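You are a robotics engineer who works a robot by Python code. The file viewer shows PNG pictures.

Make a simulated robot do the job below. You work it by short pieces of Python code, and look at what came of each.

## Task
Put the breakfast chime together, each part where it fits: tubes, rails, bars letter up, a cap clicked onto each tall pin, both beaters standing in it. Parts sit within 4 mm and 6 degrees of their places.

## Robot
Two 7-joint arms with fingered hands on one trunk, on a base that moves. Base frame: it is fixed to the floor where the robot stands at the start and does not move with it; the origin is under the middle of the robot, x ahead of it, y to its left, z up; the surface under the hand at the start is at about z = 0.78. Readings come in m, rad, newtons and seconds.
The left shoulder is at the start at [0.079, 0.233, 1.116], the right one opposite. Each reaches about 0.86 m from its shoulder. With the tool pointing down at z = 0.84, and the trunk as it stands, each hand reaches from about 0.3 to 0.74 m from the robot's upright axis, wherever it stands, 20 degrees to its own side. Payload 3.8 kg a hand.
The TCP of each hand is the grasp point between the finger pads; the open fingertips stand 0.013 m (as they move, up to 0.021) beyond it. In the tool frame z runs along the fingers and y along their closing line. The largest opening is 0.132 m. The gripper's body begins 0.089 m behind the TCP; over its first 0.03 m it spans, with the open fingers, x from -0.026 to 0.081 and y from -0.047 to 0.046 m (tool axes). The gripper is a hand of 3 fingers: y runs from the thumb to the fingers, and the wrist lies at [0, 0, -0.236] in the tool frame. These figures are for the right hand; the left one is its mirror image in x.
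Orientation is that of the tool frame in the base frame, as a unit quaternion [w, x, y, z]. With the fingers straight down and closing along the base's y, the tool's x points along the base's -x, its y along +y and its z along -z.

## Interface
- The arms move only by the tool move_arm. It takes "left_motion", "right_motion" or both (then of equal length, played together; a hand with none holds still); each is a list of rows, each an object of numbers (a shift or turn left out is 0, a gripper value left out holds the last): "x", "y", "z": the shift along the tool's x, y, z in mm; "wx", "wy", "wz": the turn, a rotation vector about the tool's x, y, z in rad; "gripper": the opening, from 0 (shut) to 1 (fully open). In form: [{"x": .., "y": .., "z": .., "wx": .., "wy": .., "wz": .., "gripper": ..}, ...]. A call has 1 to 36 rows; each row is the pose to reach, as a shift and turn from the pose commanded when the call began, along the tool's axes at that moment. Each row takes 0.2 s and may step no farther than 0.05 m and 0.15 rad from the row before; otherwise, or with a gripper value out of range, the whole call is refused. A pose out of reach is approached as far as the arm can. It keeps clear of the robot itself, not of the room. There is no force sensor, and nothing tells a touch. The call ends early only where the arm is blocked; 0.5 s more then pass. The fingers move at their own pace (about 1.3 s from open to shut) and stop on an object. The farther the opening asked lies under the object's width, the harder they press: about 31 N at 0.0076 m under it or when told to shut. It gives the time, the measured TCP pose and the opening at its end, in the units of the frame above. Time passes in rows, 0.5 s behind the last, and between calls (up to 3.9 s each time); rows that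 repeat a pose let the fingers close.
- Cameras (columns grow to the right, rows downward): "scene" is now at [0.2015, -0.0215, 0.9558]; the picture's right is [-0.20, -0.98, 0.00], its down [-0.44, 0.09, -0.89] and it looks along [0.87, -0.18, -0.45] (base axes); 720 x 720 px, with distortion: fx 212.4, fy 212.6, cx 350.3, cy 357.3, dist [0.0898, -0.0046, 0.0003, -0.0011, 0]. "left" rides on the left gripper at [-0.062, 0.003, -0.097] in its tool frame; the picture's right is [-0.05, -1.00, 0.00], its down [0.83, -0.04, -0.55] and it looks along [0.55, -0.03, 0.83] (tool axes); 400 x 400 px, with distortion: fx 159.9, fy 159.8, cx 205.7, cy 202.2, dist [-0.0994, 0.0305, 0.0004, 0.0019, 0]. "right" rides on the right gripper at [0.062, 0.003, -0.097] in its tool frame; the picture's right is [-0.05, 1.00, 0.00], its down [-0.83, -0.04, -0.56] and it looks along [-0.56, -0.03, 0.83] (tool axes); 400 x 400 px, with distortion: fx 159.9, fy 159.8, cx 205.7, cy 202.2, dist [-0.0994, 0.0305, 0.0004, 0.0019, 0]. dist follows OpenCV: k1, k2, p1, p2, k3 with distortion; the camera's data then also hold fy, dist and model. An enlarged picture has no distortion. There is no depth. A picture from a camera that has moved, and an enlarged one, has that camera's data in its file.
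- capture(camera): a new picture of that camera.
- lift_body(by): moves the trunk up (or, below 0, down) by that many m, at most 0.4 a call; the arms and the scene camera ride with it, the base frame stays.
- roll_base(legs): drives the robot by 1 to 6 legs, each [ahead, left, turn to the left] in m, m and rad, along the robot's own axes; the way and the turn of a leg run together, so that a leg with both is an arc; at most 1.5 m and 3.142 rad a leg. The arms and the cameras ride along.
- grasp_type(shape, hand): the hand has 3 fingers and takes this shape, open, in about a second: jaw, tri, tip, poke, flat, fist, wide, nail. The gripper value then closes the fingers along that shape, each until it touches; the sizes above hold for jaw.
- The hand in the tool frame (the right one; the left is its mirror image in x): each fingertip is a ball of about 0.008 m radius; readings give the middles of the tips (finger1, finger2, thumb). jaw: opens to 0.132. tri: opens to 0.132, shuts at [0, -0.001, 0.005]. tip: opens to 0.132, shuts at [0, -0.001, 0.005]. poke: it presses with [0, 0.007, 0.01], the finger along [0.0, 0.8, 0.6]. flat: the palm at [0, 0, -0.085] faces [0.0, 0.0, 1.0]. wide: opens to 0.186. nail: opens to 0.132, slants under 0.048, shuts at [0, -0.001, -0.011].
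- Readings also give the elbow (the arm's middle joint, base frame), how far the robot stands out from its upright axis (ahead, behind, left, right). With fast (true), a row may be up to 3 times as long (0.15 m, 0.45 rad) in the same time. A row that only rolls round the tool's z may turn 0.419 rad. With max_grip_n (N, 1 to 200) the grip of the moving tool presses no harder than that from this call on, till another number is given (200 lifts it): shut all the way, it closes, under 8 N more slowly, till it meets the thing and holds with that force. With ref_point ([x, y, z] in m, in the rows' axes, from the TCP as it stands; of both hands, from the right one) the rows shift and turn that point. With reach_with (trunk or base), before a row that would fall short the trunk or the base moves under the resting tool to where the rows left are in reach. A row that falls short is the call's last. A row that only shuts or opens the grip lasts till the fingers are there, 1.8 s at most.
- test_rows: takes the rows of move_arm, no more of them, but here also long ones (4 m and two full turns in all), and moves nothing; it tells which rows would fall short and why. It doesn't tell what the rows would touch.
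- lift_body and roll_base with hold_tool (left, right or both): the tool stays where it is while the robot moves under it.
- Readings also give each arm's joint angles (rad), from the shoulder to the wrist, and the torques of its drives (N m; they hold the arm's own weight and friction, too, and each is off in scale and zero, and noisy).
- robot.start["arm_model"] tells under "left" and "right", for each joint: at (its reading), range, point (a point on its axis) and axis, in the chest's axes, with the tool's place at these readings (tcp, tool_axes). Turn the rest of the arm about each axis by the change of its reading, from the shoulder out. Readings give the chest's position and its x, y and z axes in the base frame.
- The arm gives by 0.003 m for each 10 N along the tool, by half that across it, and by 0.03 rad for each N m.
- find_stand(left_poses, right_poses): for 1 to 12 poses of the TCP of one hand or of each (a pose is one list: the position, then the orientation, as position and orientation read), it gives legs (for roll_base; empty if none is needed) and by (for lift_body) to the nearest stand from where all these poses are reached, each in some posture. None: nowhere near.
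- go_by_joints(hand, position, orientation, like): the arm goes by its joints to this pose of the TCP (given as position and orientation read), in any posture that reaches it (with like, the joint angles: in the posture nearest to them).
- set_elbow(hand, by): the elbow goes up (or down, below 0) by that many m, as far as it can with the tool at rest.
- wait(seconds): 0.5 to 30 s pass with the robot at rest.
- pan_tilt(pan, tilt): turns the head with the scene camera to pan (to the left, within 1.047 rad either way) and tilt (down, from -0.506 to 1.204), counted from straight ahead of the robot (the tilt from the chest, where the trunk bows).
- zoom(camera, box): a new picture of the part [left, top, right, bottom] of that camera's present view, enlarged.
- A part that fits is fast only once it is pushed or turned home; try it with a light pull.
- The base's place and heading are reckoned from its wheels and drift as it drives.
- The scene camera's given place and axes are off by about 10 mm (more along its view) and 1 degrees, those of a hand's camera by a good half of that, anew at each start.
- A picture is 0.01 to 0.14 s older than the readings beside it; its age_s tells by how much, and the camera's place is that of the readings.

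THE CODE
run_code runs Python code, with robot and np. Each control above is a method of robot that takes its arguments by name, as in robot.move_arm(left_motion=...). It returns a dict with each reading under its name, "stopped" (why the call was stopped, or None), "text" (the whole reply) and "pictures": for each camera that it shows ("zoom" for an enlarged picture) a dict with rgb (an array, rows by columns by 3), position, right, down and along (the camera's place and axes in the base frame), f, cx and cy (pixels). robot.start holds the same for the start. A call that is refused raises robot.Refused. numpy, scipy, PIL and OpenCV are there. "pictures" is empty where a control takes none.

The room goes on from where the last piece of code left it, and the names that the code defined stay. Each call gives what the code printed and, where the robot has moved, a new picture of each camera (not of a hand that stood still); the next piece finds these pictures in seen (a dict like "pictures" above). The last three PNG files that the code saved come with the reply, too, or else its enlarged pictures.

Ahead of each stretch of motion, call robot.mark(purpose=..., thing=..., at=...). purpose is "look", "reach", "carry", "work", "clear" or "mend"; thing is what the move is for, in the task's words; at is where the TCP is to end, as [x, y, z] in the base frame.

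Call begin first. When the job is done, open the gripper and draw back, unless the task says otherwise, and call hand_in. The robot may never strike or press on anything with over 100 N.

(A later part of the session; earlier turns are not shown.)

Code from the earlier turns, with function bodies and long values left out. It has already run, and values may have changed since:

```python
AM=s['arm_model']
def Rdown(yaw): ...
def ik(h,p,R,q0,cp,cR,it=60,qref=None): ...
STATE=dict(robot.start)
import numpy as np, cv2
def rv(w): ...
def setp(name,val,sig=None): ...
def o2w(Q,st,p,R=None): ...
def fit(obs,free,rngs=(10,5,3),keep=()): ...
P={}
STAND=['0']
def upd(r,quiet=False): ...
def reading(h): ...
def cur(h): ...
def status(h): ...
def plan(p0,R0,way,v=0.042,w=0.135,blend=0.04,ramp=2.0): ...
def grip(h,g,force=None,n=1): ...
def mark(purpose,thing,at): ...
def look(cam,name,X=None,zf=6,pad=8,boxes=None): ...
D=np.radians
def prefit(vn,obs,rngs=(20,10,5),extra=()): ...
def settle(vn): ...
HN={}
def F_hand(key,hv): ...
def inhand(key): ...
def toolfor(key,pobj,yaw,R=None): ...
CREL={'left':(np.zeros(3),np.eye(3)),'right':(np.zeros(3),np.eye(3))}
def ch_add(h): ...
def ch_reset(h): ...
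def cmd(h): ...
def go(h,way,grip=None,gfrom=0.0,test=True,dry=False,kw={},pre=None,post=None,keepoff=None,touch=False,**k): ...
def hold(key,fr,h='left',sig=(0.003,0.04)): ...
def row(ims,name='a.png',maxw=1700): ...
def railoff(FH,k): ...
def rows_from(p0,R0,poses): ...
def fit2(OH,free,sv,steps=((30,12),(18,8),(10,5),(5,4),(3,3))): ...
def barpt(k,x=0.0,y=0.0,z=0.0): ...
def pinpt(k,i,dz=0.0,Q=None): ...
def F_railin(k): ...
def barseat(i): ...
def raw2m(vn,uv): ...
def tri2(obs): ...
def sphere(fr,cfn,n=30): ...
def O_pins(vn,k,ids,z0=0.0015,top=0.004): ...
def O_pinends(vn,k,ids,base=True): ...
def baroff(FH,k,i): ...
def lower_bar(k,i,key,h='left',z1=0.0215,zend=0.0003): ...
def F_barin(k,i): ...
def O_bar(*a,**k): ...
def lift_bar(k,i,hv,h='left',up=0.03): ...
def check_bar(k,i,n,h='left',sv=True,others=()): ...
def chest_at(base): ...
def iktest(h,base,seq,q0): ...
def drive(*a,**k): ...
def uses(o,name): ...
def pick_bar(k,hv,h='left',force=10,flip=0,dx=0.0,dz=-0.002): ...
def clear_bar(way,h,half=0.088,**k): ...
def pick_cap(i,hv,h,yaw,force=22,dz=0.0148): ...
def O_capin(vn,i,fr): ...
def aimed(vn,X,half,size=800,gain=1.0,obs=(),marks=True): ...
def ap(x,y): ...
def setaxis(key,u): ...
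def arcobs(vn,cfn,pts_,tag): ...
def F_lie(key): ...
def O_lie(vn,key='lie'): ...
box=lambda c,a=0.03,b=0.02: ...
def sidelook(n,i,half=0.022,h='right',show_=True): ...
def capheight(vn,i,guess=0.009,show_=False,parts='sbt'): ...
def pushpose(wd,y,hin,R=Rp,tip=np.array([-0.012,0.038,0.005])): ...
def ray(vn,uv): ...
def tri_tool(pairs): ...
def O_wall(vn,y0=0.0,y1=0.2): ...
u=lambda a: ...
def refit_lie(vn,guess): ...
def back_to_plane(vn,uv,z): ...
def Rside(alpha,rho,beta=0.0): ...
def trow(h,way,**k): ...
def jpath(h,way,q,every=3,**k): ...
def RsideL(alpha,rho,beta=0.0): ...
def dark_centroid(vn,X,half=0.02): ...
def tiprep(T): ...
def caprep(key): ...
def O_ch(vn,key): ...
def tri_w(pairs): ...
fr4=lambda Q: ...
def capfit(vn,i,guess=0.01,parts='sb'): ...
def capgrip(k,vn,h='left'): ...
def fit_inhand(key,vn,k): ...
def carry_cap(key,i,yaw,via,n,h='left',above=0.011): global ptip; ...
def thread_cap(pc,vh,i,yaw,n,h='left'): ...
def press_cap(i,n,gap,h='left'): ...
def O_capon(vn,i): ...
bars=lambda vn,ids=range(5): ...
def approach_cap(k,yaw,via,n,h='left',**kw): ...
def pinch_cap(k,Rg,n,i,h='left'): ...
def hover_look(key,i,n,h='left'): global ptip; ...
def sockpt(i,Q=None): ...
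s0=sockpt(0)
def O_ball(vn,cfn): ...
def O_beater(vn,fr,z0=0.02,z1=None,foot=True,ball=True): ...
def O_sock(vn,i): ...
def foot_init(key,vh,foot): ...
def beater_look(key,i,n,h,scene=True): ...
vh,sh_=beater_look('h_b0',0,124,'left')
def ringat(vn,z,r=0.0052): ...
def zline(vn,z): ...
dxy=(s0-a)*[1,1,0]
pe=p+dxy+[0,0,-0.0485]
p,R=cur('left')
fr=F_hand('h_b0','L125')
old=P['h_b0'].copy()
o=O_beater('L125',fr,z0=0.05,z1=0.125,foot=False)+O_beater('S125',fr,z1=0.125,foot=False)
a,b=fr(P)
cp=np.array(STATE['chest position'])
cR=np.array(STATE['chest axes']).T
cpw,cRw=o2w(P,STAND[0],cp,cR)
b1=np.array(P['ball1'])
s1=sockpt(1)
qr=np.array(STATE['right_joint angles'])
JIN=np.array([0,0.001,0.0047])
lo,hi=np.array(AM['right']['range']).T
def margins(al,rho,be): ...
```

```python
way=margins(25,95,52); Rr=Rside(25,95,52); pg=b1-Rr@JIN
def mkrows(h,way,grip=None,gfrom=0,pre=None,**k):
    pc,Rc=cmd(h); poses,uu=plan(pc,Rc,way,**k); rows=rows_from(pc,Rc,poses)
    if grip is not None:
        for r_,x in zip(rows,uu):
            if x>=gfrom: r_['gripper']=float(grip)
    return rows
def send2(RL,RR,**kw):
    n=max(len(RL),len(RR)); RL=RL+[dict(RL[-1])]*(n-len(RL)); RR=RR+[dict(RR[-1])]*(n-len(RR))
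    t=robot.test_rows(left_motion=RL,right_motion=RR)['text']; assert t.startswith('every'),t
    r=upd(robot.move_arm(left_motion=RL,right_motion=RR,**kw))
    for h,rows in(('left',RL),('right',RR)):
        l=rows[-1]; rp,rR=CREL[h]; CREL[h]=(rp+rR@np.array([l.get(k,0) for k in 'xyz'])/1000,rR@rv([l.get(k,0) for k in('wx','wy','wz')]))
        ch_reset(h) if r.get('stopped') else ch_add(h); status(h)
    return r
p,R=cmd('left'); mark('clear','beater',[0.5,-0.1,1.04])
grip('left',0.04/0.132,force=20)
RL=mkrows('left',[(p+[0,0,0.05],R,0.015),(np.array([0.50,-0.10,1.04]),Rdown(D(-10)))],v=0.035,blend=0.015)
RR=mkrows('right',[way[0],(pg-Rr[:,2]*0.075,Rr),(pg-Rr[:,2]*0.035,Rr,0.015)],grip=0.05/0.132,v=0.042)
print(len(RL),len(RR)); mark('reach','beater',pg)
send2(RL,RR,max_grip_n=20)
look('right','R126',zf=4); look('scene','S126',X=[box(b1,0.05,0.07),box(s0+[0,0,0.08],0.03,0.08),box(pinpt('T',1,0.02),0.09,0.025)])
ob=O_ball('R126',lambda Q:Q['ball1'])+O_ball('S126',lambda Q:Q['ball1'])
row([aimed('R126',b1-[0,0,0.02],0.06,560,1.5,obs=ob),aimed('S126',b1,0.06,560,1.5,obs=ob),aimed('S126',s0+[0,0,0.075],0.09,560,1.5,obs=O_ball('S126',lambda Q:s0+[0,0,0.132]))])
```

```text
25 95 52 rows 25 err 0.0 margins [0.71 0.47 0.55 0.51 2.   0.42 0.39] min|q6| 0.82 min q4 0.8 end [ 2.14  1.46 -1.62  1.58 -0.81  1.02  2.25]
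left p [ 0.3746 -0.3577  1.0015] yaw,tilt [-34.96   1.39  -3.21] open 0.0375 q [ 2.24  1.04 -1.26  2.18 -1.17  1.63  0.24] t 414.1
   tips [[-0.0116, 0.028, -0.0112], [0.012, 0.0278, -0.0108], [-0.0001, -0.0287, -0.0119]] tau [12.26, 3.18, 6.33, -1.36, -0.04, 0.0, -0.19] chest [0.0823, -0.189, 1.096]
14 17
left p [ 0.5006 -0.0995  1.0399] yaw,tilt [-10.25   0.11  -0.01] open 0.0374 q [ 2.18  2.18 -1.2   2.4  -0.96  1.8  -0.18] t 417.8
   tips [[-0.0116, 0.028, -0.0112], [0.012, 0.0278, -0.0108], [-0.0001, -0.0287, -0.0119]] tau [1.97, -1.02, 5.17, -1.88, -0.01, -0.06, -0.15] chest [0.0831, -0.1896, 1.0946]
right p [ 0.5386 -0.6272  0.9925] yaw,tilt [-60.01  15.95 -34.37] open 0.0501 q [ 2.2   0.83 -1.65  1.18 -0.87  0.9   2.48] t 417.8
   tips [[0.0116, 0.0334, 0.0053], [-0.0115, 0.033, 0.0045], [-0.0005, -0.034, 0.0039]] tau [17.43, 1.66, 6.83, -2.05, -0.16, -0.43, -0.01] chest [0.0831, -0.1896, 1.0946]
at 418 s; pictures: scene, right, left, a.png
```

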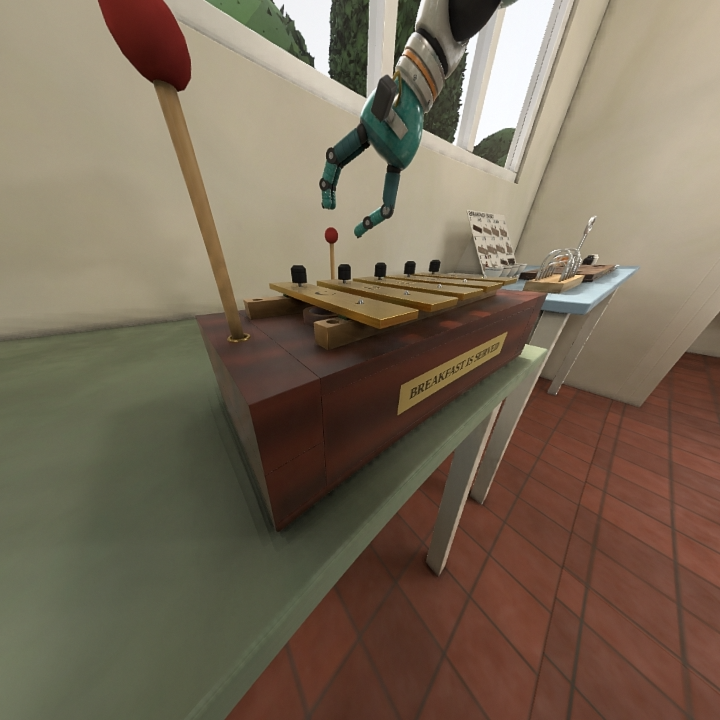

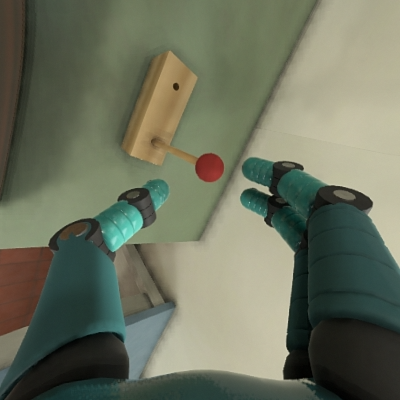

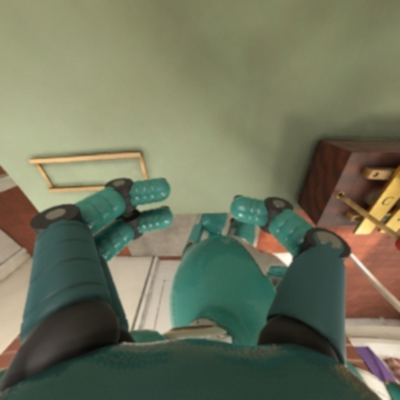

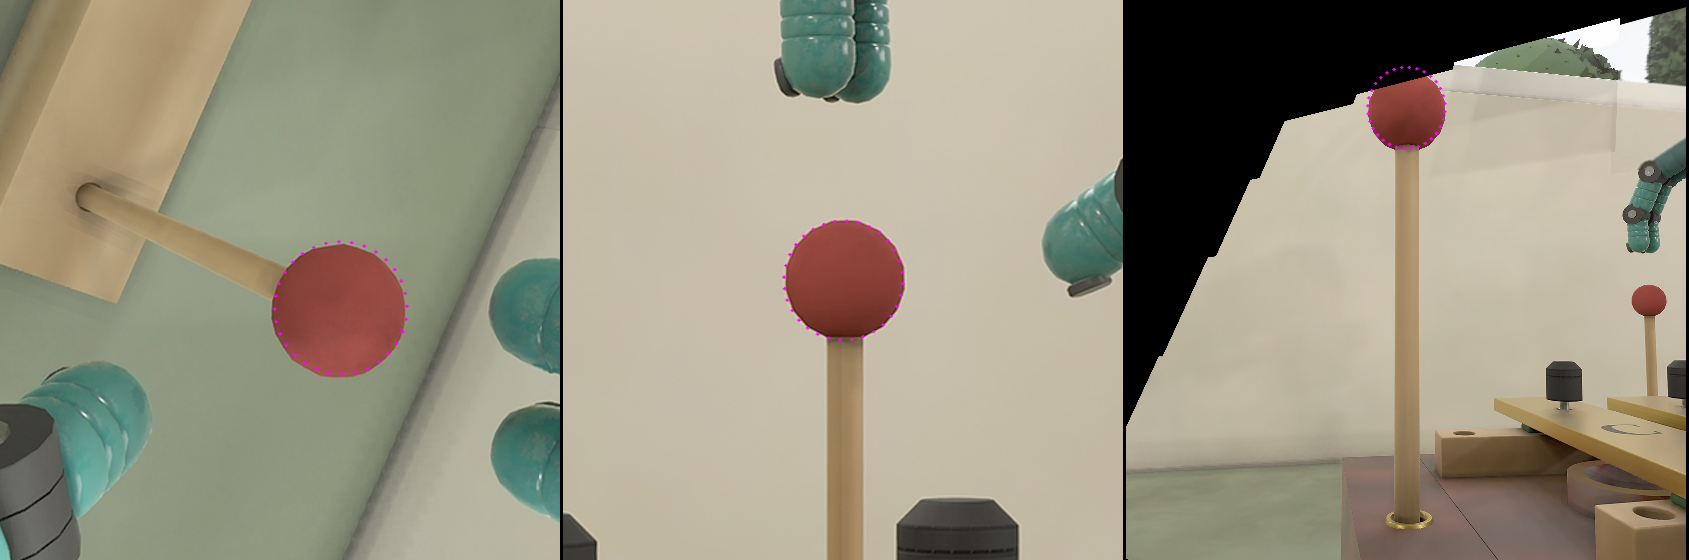

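```python
prefit('R126',ob[:1],(8,4,3)); print(P['v_R126']*1000); settle('R126'); p,R=cur('right'); print('ball in tool',(R.T@(b1-p)*1000).round(1))
JIN=np.array([0,0.0012,0.0045]); pg=b1-Rr@JIN
go('right',[(pg-Rr[:,2]*0.01,Rr,0.012),(pg,Rr,0.006)],blend=0.004,grip=0.04/0.132,post=0.016/0.132,kw=dict(max_grip_n=8))
hold('h_b1',lambda Q:(np.array(Q['ball1']),np.eye(3)),'right')
look('right','R127',X=[box(b1,0.04,0.03),box(b1-[0,0,0.1],0.02,0.05)]); look('scene','S127',X=[box(b1,0.05,0.06)])
fr=F_hand('h_b1','R127'); o=O_beater('R127',fr,z0=0.03,z1=0.12,foot=False)+O_beater('S127',fr,z1=0.05,foot=False)
setp('h_b1',P['h_b1'].copy(),[0.002]*3+[0.02,0.02,0.001]); fit(o,['h_b1'],(12,6,4,3)); print(P['h_b1']*1000)
row([aimed('R127',b1-[0,0,0.01],0.05,700,1.5,obs=o),aimed('S127',b1,0.05,700,1.5,obs=o)])
```

```text
[ 0.444  -0.8517  1.1368  0.2187  0.1493  0.0274]
ball in tool [ 0.2  4.1 40.2]
right p [ 0.5603 -0.617   0.9641] yaw,tilt [-60.12  15.81 -34.31] open 0.0199 q [ 2.16  0.74 -1.66  1.11 -0.88  0.86  2.47] t 420.4
   tips [[0.0114, 0.0157, 0.004], [-0.0125, 0.0157, 0.0051], [-0.0003, -0.0177, 0.0033]] tau [18.12, 1.7, 6.83, -2.07, -0.06, -0.42, -0.1] chest [0.083, -0.1896, 1.0946]
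   reading - commanded mm [-2.5 -2.1 -1.6]
[ -0.1671   1.6698   5.3107 -25.2211 -53.7956  -0.0983]
at 420 s; pictures: scene, right, a.png
```

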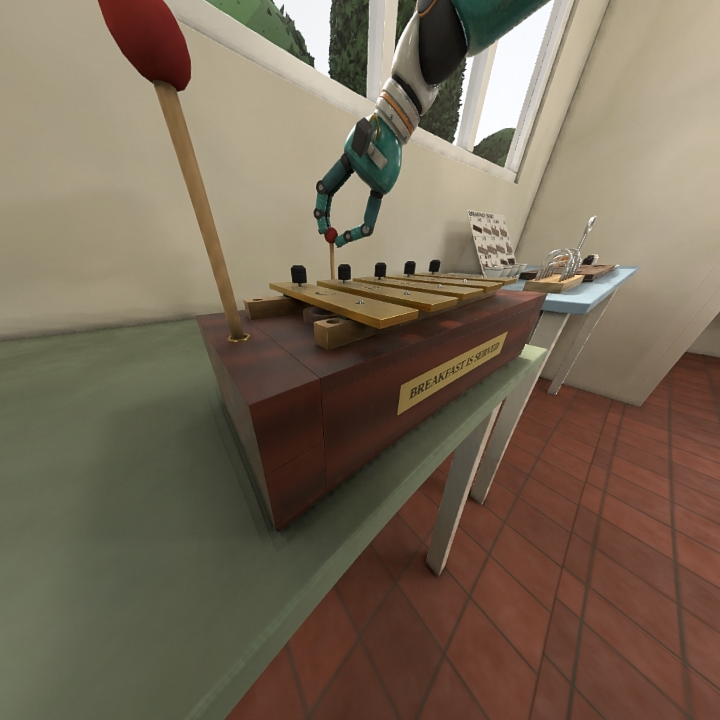

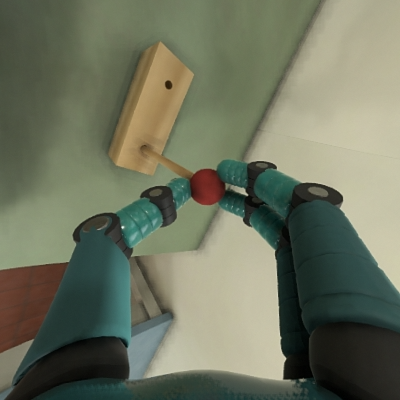

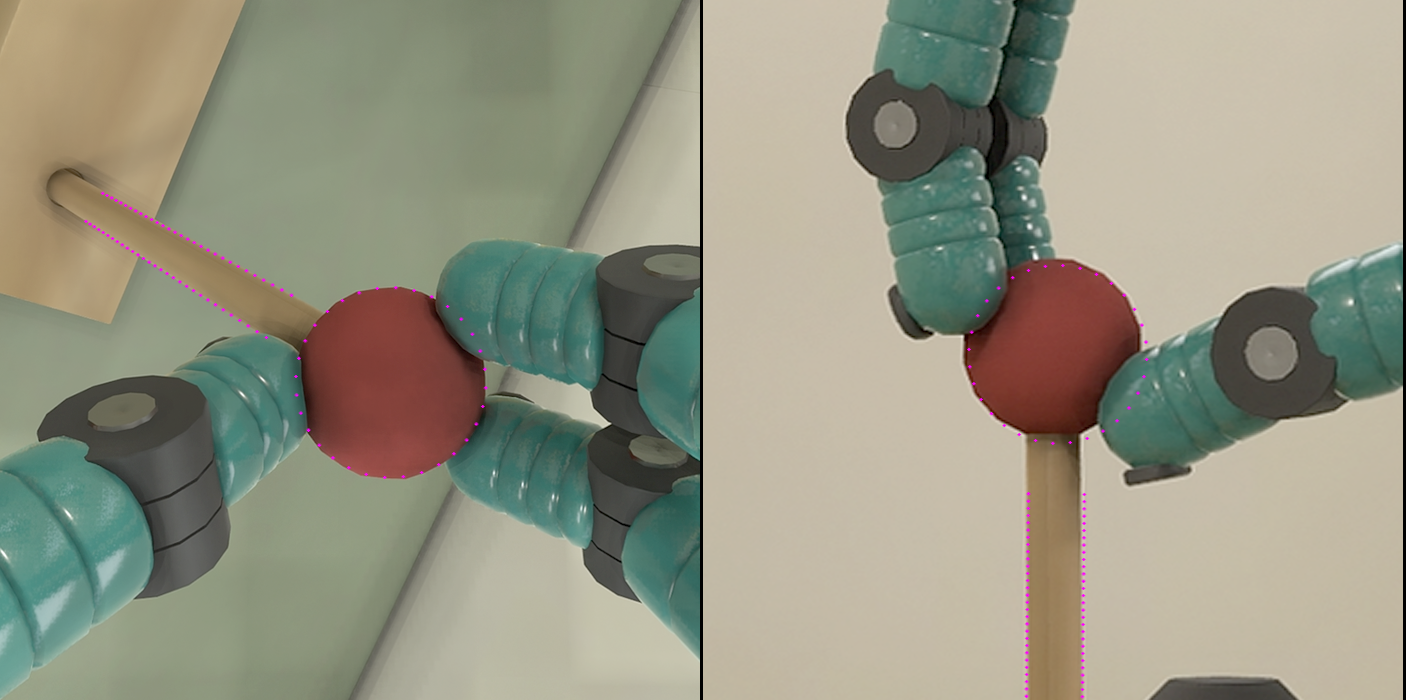

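```python
p,R=cur('right'); mark('carry','beater',s1+[0,0,0.132])
go('right',[(p+[0,0,0.07],R,0.012)])
look('right','R128',X=[box(b1+[0,0,0.07],0.04,0.03),box(b1-[0,0,0.06],0.025,0.08)]); look('scene','S128',X=[box(b1+[0,0,0.02],0.05,0.09),box(pinpt('T',1,0.02),0.06,0.025)])
fit(O_capon('S128',0)+O_capon('S128',1)+O_capon('S128',2),['v_S128'],(6,4,3))
fr=F_hand('h_b1','R128'); HN['h_b1']=reading('right')[1].T.copy(); setp('h_b1',np.r_[P['h_b1'][:3],0,0,0],[0.002]*3+[0.04,0.04,0.001])
o=O_beater('R128',fr,z0=0.03,foot=False)+O_beater('S128',fr,z1=0.11,foot=False)
row([aimed('R128',b1+[0,0,0.02],0.07,700,1.5,obs=o),aimed('S128',b1+[0,0,0.02],0.09,700,1.5,obs=o)])
```

```text
right p [ 0.5615 -0.6165  1.0353] yaw,tilt [-60.12  15.81 -34.31] open 0.0191 q [ 2.26  0.74 -1.62  1.04 -0.84  1.    2.48] t 422.3
   tips [[0.0114, 0.0157, 0.004], [-0.0125, 0.0157, 0.0051], [-0.0003, -0.0177, 0.0033]] tau [17.93, 0.86, 6.52, -2.53, -0.04, -0.33, -0.03] chest [0.083, -0.1896, 1.0946]
   reading - commanded mm [-1.2 -1.3 -0.3]
at 422 s; pictures: scene, right, a.png
```

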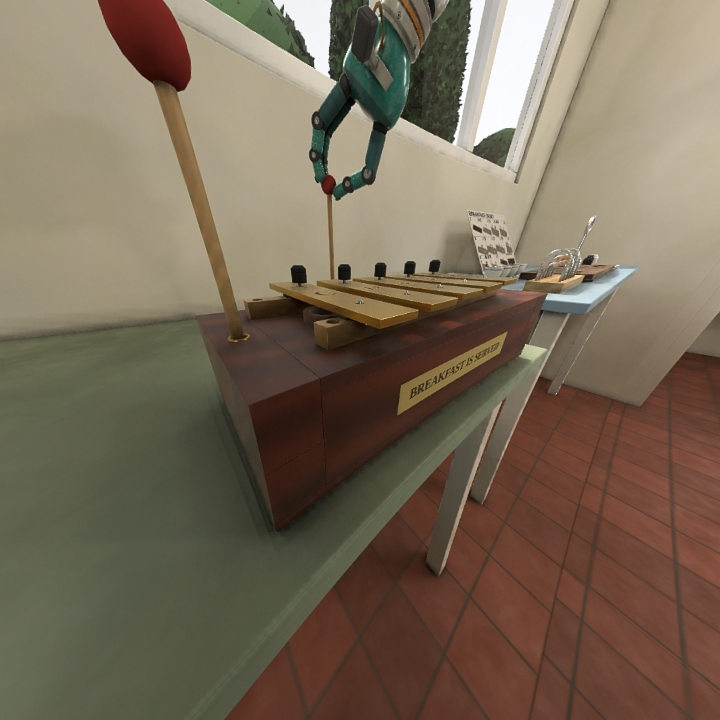

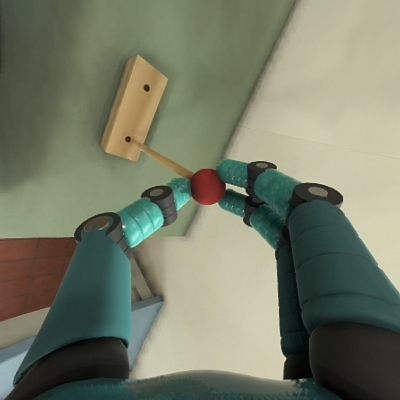

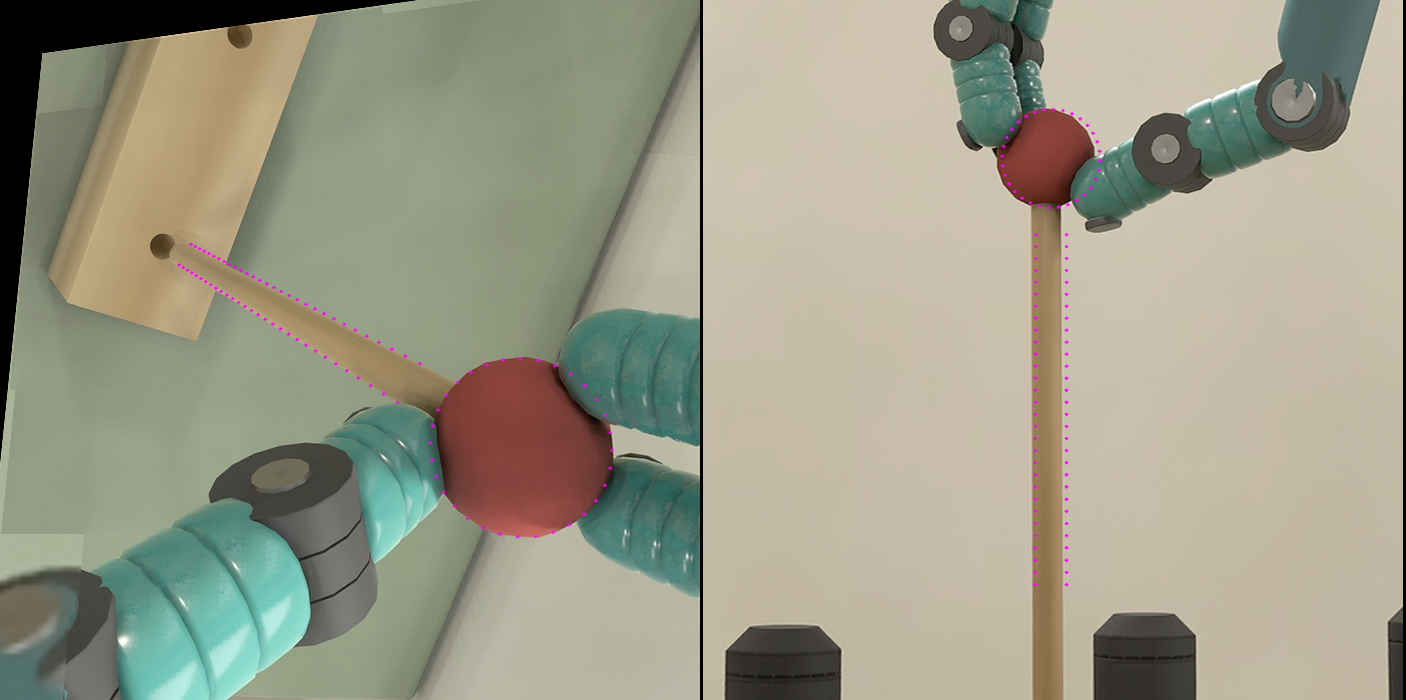

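```python
p,R=cur('right'); d,Ri=inhand('h_b1'); pt_=s1+[0,0,0.177+0.016]-R@d; print(pt_)
mark('carry','beater',pt_)
go('right',[(np.array([0.48,-0.755,pt_[2]+0.016]),R),(pt_+[0.025,-0.008,0.012],R,0.025),(pt_,R,0.012)],blend=0.04,v=0.035)
vh,vs='R129','S129'; p,R=reading('right'); c=p+R@d
look('right',vh,X=[box(c,0.03,0.025),box(s1+[0,0,0.05],0.03,0.06),box(pinpt('T',4,0.02),0.04,0.02),box(pinpt('S',4,0.02),0.04,0.02),box(pinpt('T',3,0.02),0.04,0.02)])
look('scene',vs,X=[box(s1+[0,0,0.11],0.03,0.11),box(pinpt('T',4,0.02),0.05,0.025),box(pinpt('T',2,0.02),0.05,0.025),box(pinpt('S',4,0.02),0.04,0.02)])
fr=F_hand('h_b1',vh); ov=O_sock(vh,1)+bars(vh,[4,3])+O_capon(vh,4); os_=O_capon(vs,4)+O_capon(vs,3)+O_capon(vs,2)
o=O_beater(vh,fr,z0=0.03)+O_beater(vs,fr,foot=False,z1=0.15)
row([aimed(vh,s1+[0,0,0.02],0.07,560,1.5,obs=o+ov),aimed(vh,s1+[0,0,0.01],0.025,560,1.5,obs=o+ov),aimed(vs,s1+[0,0,0.11],0.12,560,1.5,obs=o+os_)])
```

```text
[ 0.3239 -0.7317  1.0767]
right p [ 0.3234 -0.734   1.0756] yaw,tilt [-60.12  15.81 -34.31] open 0.019 q [ 2.26  1.46 -1.59  1.5  -0.79  1.18  2.29] t 425.7
   tips [[0.0114, 0.0157, 0.004], [-0.0125, 0.0157, 0.0051], [-0.0003, -0.0177, 0.0033]] tau [12.68, -2.14, 7.27, -1.77, -0.02, -0.4, -0.03] chest [0.0832, -0.1897, 1.0941]
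   reading - commanded mm [-0.4 -2.2 -1. ]
at 426 s; pictures: scene, right, a.png
```

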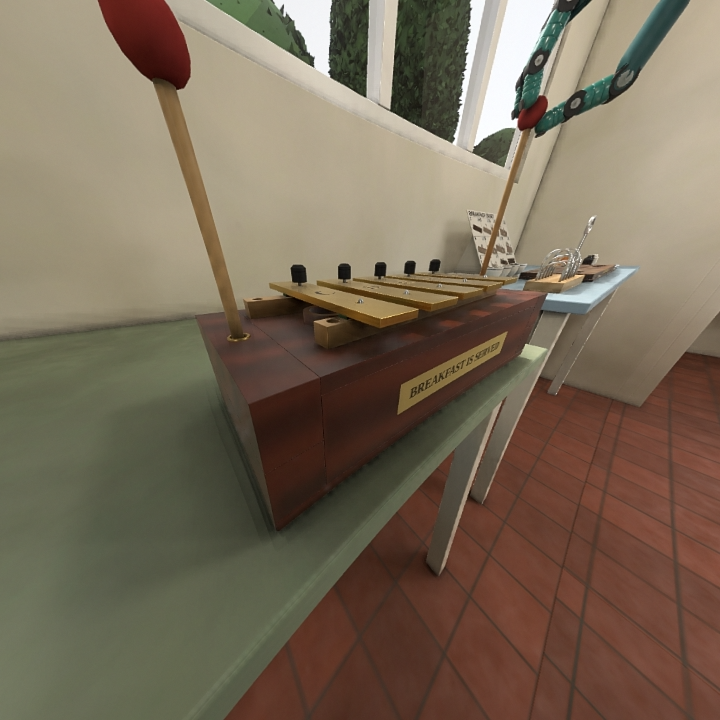

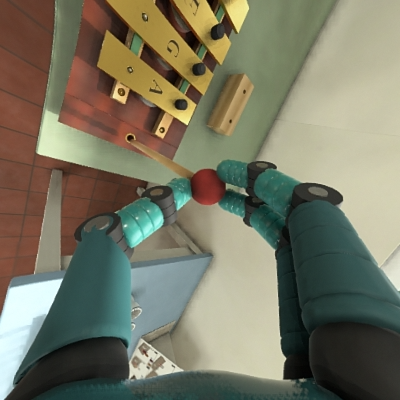

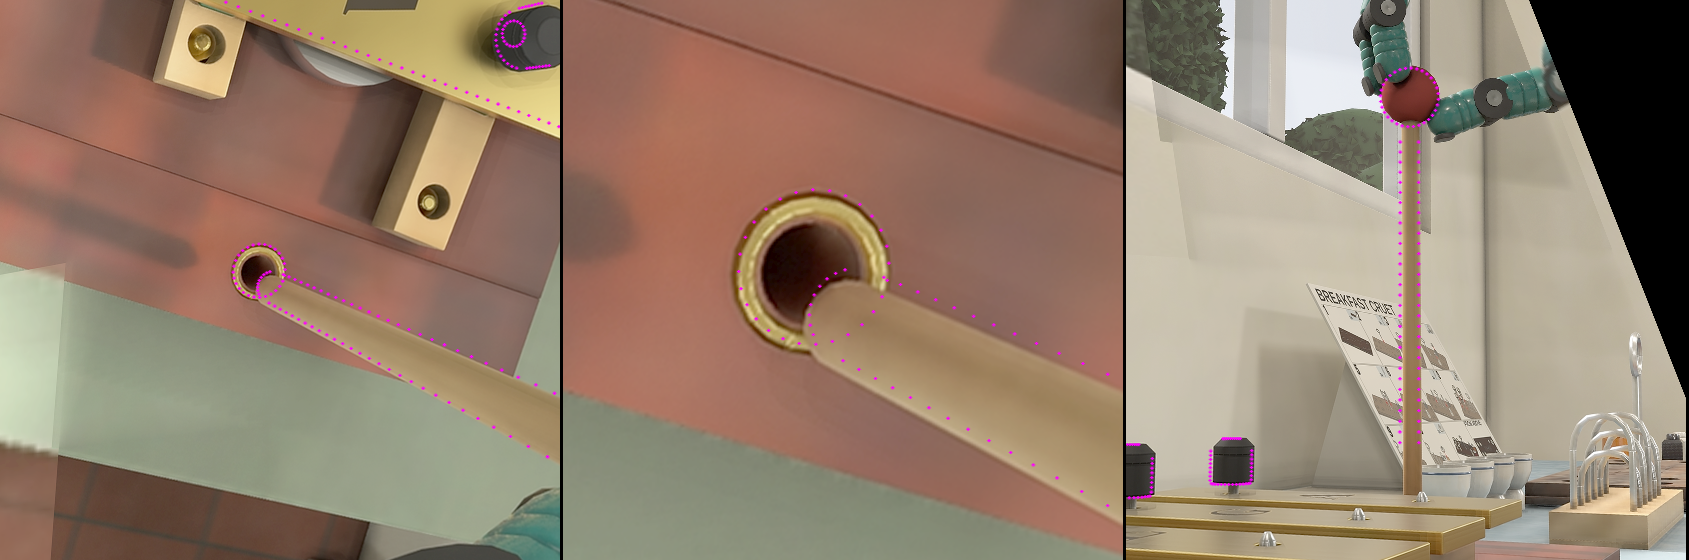

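```python
fit(ov+os_,['v_'+vh,'v_'+vs],(8,4,3)); setp('h_b1',P['h_b1'].copy(),[0.001]*3+[0.02,0.02,0.001])
fit(o+ov,['h_b1','v_'+vh],(12,6,4,3)); a,b=fr(P); sh_=a-b[:,2]*P['btL'][0]; print(P['v_'+vh]*1000,P['h_b1']*1000); print('lean',np.degrees(b[:2,2]).round(2),'shoulder - socket',((sh_-s1)*1000).round(1),'ball',((a-s1)*1000).round(1))
row([aimed(vh,s1+[0,0,0.01],0.02,700,1.5,obs=o+ov),aimed(vs,s1+[0,0,0.11],0.1,700,1.5,obs=o+os_)])
```

```text
[ 0.4597 -0.1991 -1.1449  3.3646  1.5625 -2.1717] [-0.4924  1.8169  5.8687  6.6526 -4.2131 -0.0093]
lean [0.23 0.25] shoulder - socket [-1.3 -2.1 17.4] ball [ -0.5  -1.3 191.7]
at 426 s; pictures: a.png
```

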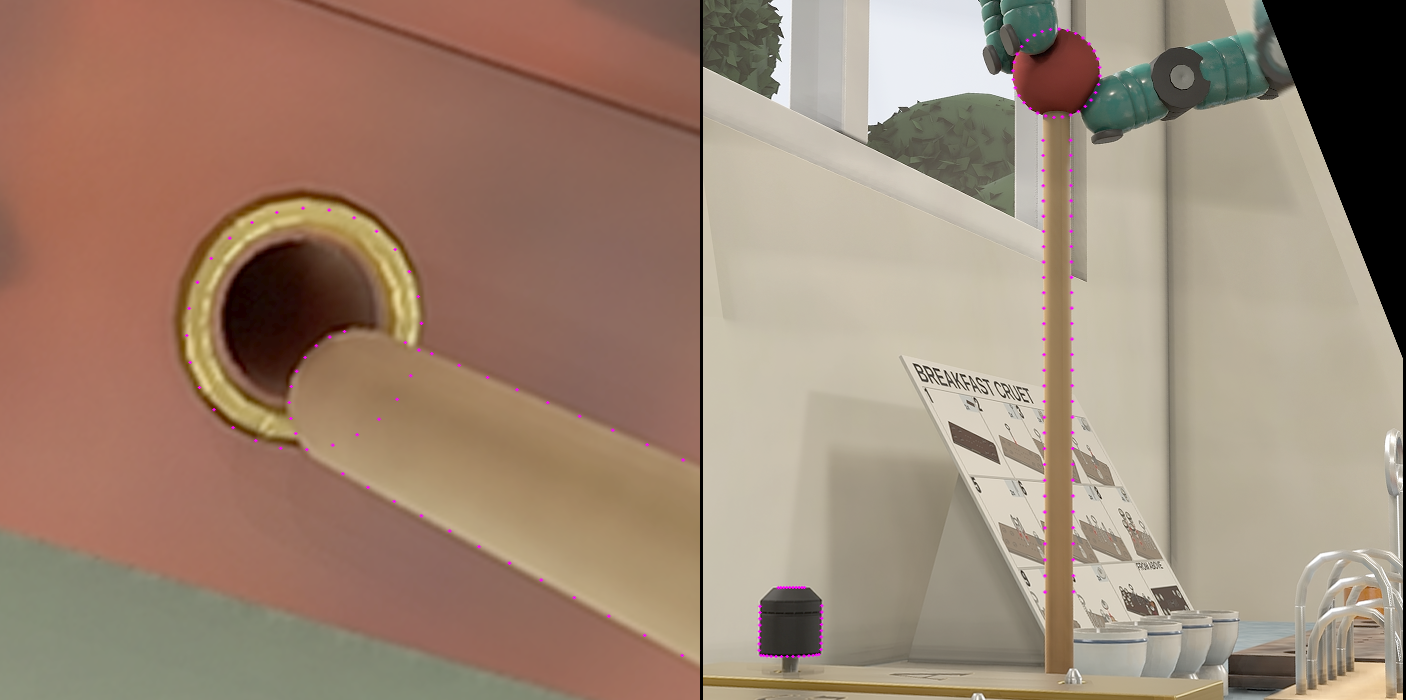

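```python
aimed(vh,s1+[0,0,0.01],0.02,700); sr=back_to_plane(vh,ap(300,316),0.8812); print((sr-s1)*1000)
settle(vh); p,R=cur('right'); dl=np.r_[(sr-sh_)[:2],0]
go('right',[(p+dl+[0,0,-0.006],R,0.005),(p+dl+[0,0,-0.011],R,0.004)],blend=0.002)
vh,sh_=beater_look('h_b1',1,130,'right')
```

```text
[-0.5402  0.7272  0.6748]
right p [ 0.3231 -0.7309  1.064 ] yaw,tilt [-60.12  15.87 -34.22] open 0.0178 q [ 2.24  1.46 -1.59  1.53 -0.8   1.15  2.3 ] t 427.1
   tips [[0.0121, 0.0163, 0.0048], [-0.0125, 0.0157, 0.0051], [-0.0003, -0.0177, 0.0033]] tau [11.94, -1.48, 7.38, -1.89, -0.02, -0.4, -0.09] chest [0.0831, -0.1897, 1.0941]
   reading - commanded mm [-1.3 -1.6 -1.6]
lean [1.28 0.02] shoulder - socket [-3.4  1.4  6.4]
at 427 s; pictures: scene, right, a.png
```

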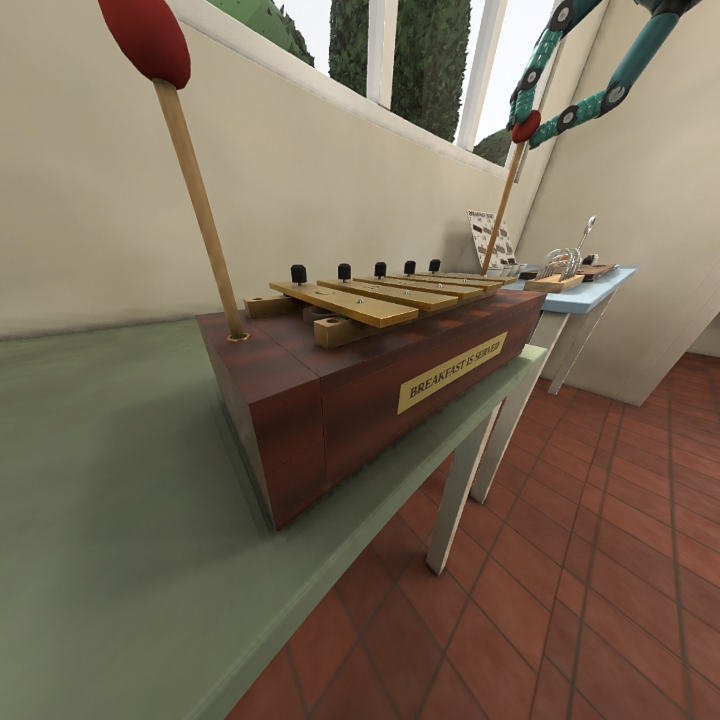

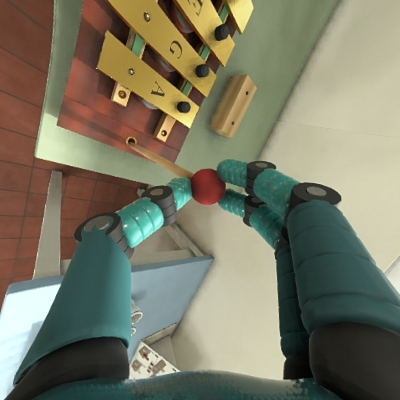

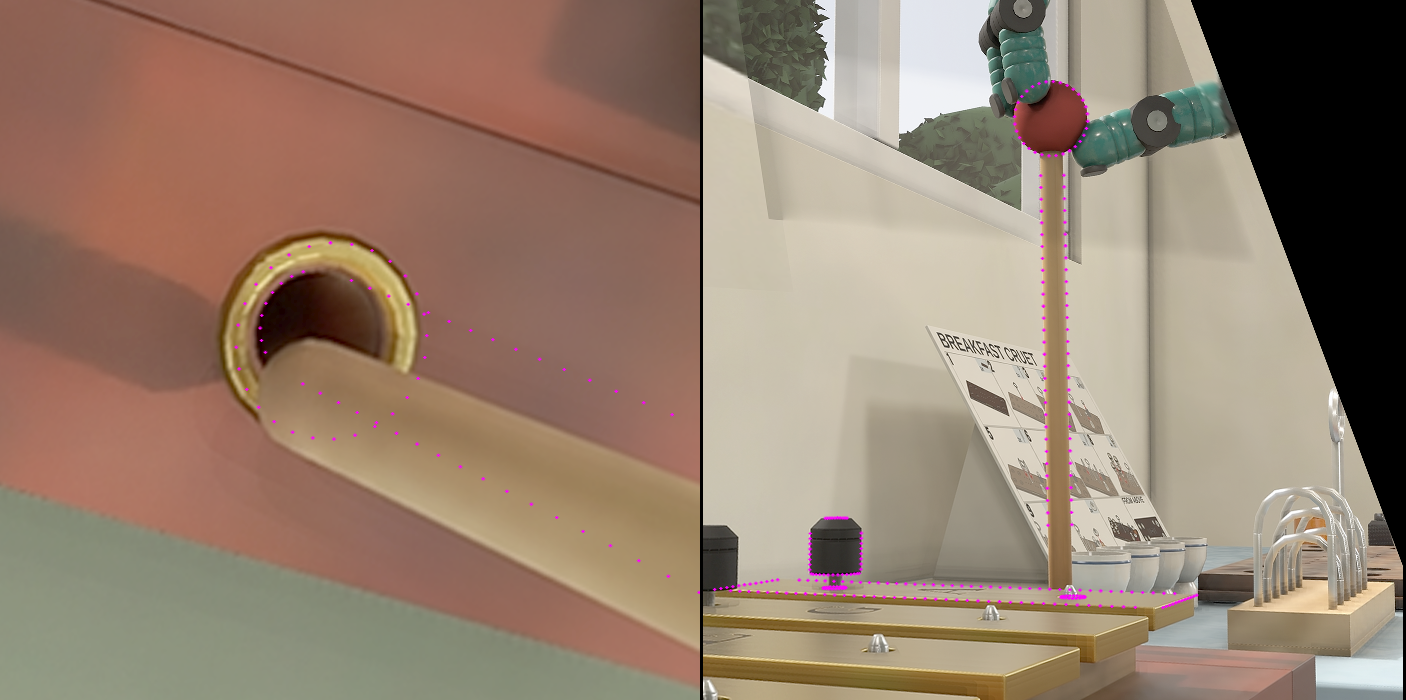

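```python
def foot_from(vh,key,uv):
    c,d_=ray(vh,uv); a=F_hand(key,vh)(P)[0]; w=c-a; B=w@d_; t=-B+np.sqrt(B*B-w@w+P['btL'][0]**2); return c+d_*t
aimed(vh,s1+[0,0,0.005],0.025,700); ft=foot_from(vh,'h_b1',ap(315,395)); sr=back_to_plane(vh,ap(320,333),0.8812)
foot_init('h_b1',vh,ft); fr=F_hand('h_b1',vh); o=O_beater(vh,fr,z0=0.03); o2=O_beater('S130',fr,foot=False,z1=0.14)
fit(o+o2,['h_b1'],(4,3)); a,b=fr(P); sh_=a-b[:,2]*P['btL'][0]
print('picked',((ft-sr)*1000).round(1),'fitted',((sh_-sr)*1000).round(1),'lean',np.degrees(b[:2,2]).round(2),'ball',((a-sr)*1000).round(1))
row([aimed(vh,s1+[0,0,0.005],0.025,700,1.5,obs=o),aimed('S130',s1+[0,0,0.1],0.1,700,1.5,obs=o2)])
```

```text
picked [-1.3 -3.9  5.8] fitted [-1.5 -4.   6. ] lean [1.1  1.61] ball [  1.8   0.9 180.2]
at 427 s; pictures: a.png
```

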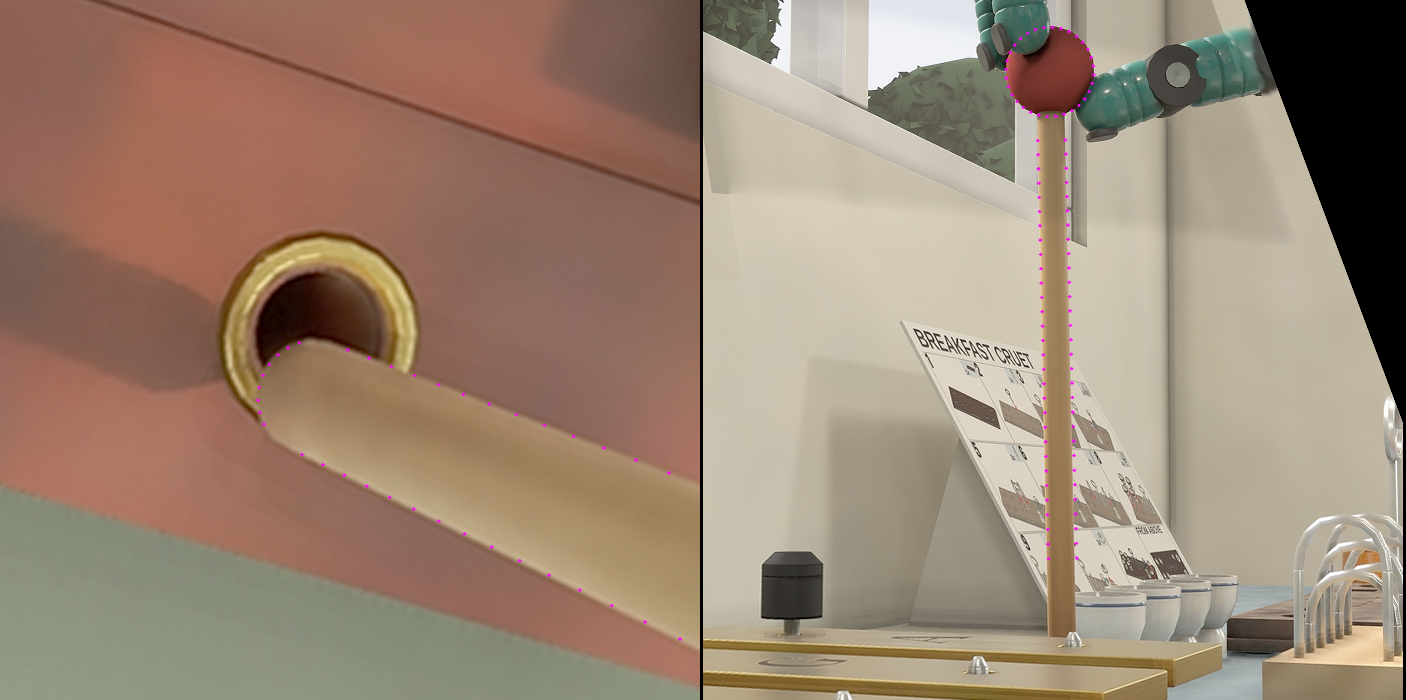

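```python
settle(vh); p,R=cur('right'); pt_,Rt=toolfor('h_b1',np.r_[sr[:2],a[2]-0.0015],0,R=R); print((pt_-p)*1000)
go('right',[(pt_,Rt,0.003)],w=0.015)
vh='R131'; p,R=reading('right'); look('right',vh,X=[box(p+R@P['h_b1'][:3],0.03,0.025),box(s1+[0,0,0.05],0.03,0.06)])
fr=F_hand('h_b1',vh); o=O_beater(vh,fr,z0=0.03)
row([aimed(vh,s1+[0,0,0.005],0.025,700,1.5,obs=o)])
```

```text
[-1.898  -1.0077 -1.668 ]
right p [ 0.3217 -0.7343  1.0636] yaw,tilt [-60.53  17.18 -35.14] open 0.0187 q [ 2.22  1.47 -1.58  1.52 -0.77  1.15  2.27] t 428.2
   tips [[0.0121, 0.0163, 0.0048], [-0.0125, 0.0157, 0.0051], [-0.0003, -0.0177, 0.0033]] tau [11.95, -2.04, 7.63, -1.94, 0.12, -0.21, -0.08] chest [0.0831, -0.1897, 1.0941]
   reading - commanded mm [-0.5 -3.5 -0.2]
at 428 s; pictures: scene, a.png
```

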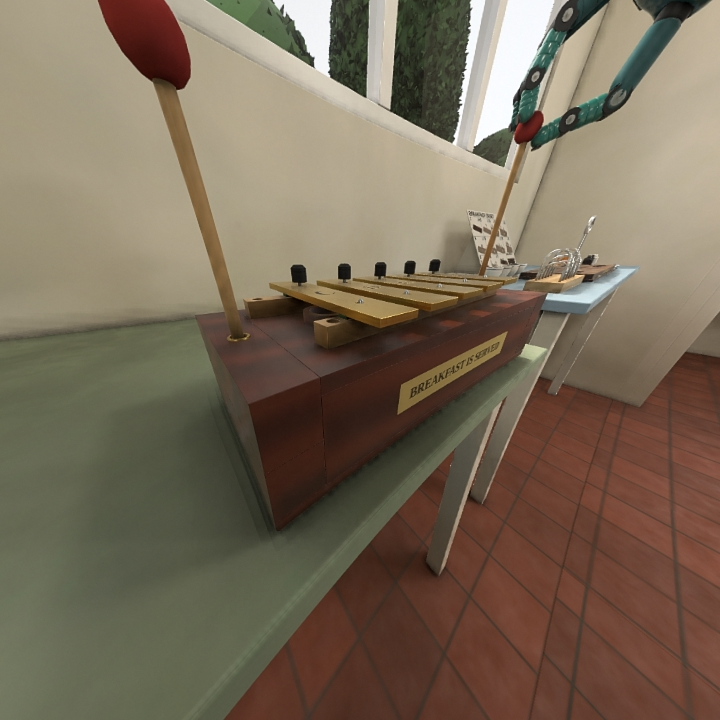

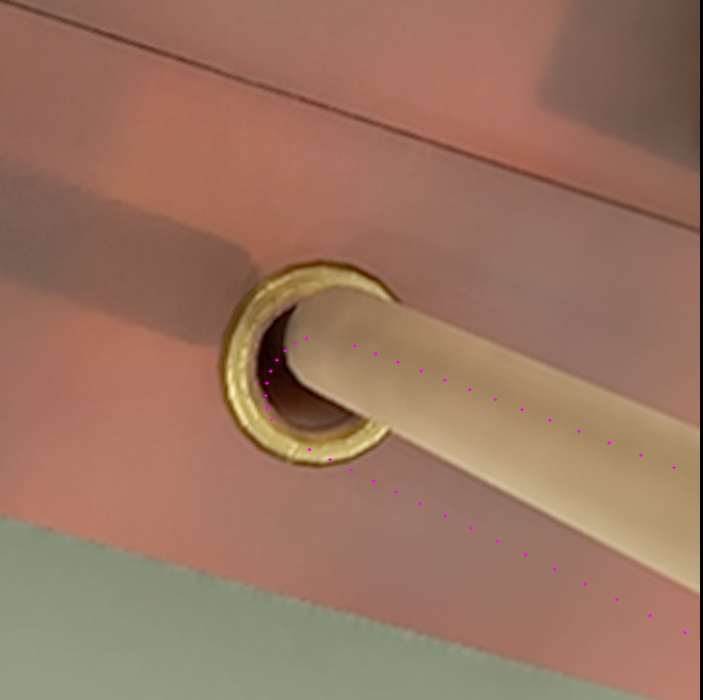

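```python
ft=foot_from(vh,'h_b1',ap(342,343)); sr=back_to_plane(vh,ap(322,363),0.8812); a=fr(P)[0]; print(((ft-sr)*1000).round(1),'ball',((a-sr)*1000).round(1))
p,R=cur('right'); dl=np.r_[(sr-ft)[:2],0]*0.8
go('right',[(p+dl+[0,0,-0.002],R,0.002),(p+dl+[0,0,-0.014],R,0.004)],blend=0.001,touch=True)
vh='R132'; p,R=reading('right'); look('right',vh,X=[box(p+R@P['h_b1'][:3],0.03,0.025),box(s1+[0,0,0.05],0.03,0.06)]); look('scene','S132',X=[box(s1+[0,0,0.11],0.03,0.11)])
fr=F_hand('h_b1',vh); o=O_beater(vh,fr,z0=0.03)+O_beater('S132',fr,foot=False,z1=0.13)
row([aimed(vh,s1+[0,0,0.005],0.025,700,1.5),aimed('S132',s1+[0,0,0.1],0.1,700,1.5,obs=o)])
```

```text
[-0.2  2.   4.3] ball [ -0.2  -0.9 178.6]
right p [ 0.3212 -0.7346  1.0501] yaw,tilt [-60.36  17.19 -34.95] open 0.0187 q [ 2.19  1.48 -1.59  1.53 -0.77  1.12  2.26] t 429.8
   tips [[0.0121, 0.0163, 0.0048], [-0.0125, 0.0157, 0.0051], [-0.0003, -0.0177, 0.0033]] tau [11.74, -0.89, 7.6, -1.68, -0.02, -0.39, -0.08] chest [0.0831, -0.1897, 1.0941]
   reading - commanded mm [-1.2 -2.2  0.3]
at 430 s; pictures: scene, right, a.png
```

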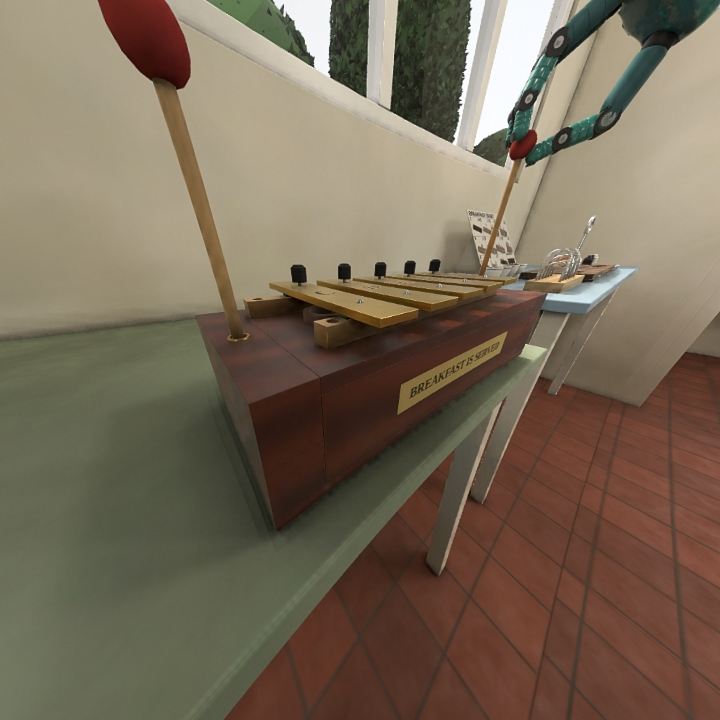

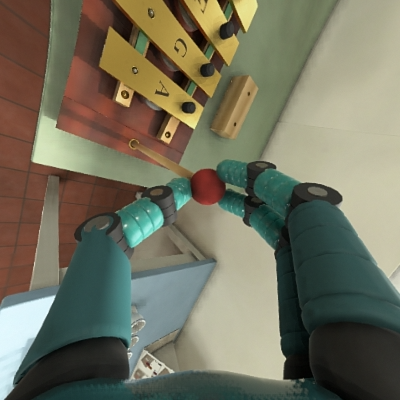

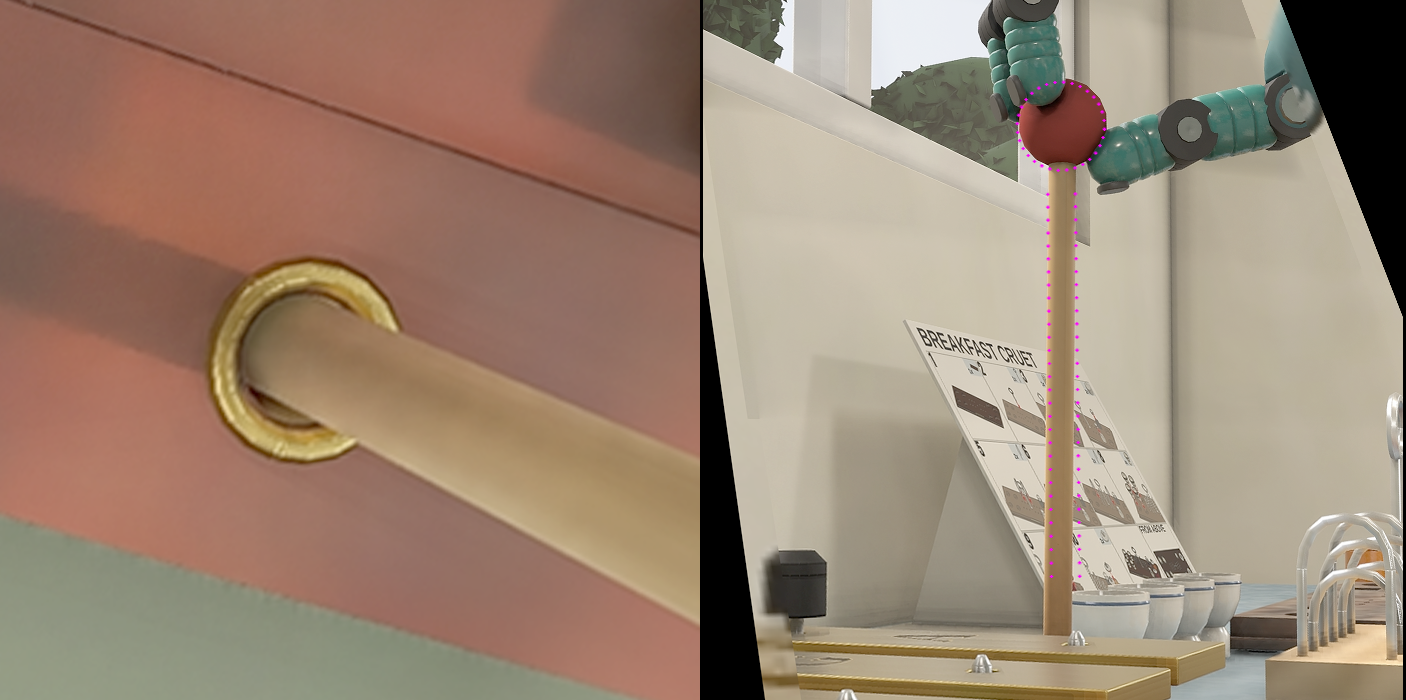

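```python
aimed(vh,s1+[0,0,0.005],0.025,700); sr=back_to_plane(vh,ap(308,360),0.8812); a=fr(P)[0]; print('ball',((a-sr)*1000).round(1))
p,R=cur('right'); dl=np.r_[(sr-a)[:2],0]; dz=a[2]-(s1[2]+0.1308)
mark('carry','beater',p+dl-[0,0,dz])
go('right',[(p+dl+[0,0,-0.012],R,0.008),(p+dl+[0,0,-dz+0.005],R,0.008),(p+dl+[0,0,-dz],R,0.003)],blend=0.002,touch=True)
vh='R133'; p,R=reading('right'); look('right',vh,X=[box(p+R@P['h_b1'][:3],0.03,0.025),box(s1+[0,0,0.04],0.03,0.05)]); look('scene','S133',X=[box(s1+[0,0,0.09],0.03,0.08),box(pinpt('T',4,0.02),0.05,0.025),box(pinpt('T',2,0.02),0.05,0.025)])
fit(O_capon('S133',4)+O_capon('S133',3)+O_capon('S133',2),['v_S133'],(6,4,3))
setp('bin1',s1+[0,0,0.131],[0.003,0.001,0.004]); ob=O_ball('S133',lambda Q:Q['bin1']); fit(ob,['bin1'],(10,5,3)); print('ball - socket',((P['bin1']-s1)*1000).round(1))
row([aimed(vh,s1+[0,0,0.04],0.06,700,1.5),aimed('S133',s1+[0,0,0.09],0.08,700,1.5,obs=ob)])
```

```text
ball [  0.2  -1.8 165.2]
right p [ 0.3212 -0.7332  1.0159] yaw,tilt [-60.42  17.32 -35.19] open 0.0187 q [ 2.13  1.48 -1.6   1.58 -0.78  1.04  2.24] t 431.6
   tips [[0.0121, 0.0163, 0.0048], [-0.0125, 0.0157, 0.0051], [-0.0003, -0.0177, 0.0033]] tau [11.97, -0.46, 7.45, -1.83, 0.02, -0.23, -0.08] chest [0.0831, -0.1896, 1.0942]
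   reading - commanded mm [-1.  -2.5  1.2]
ball - socket [ -1.5   0.2 131.1]
at 432 s; pictures: scene, right, a.png
```

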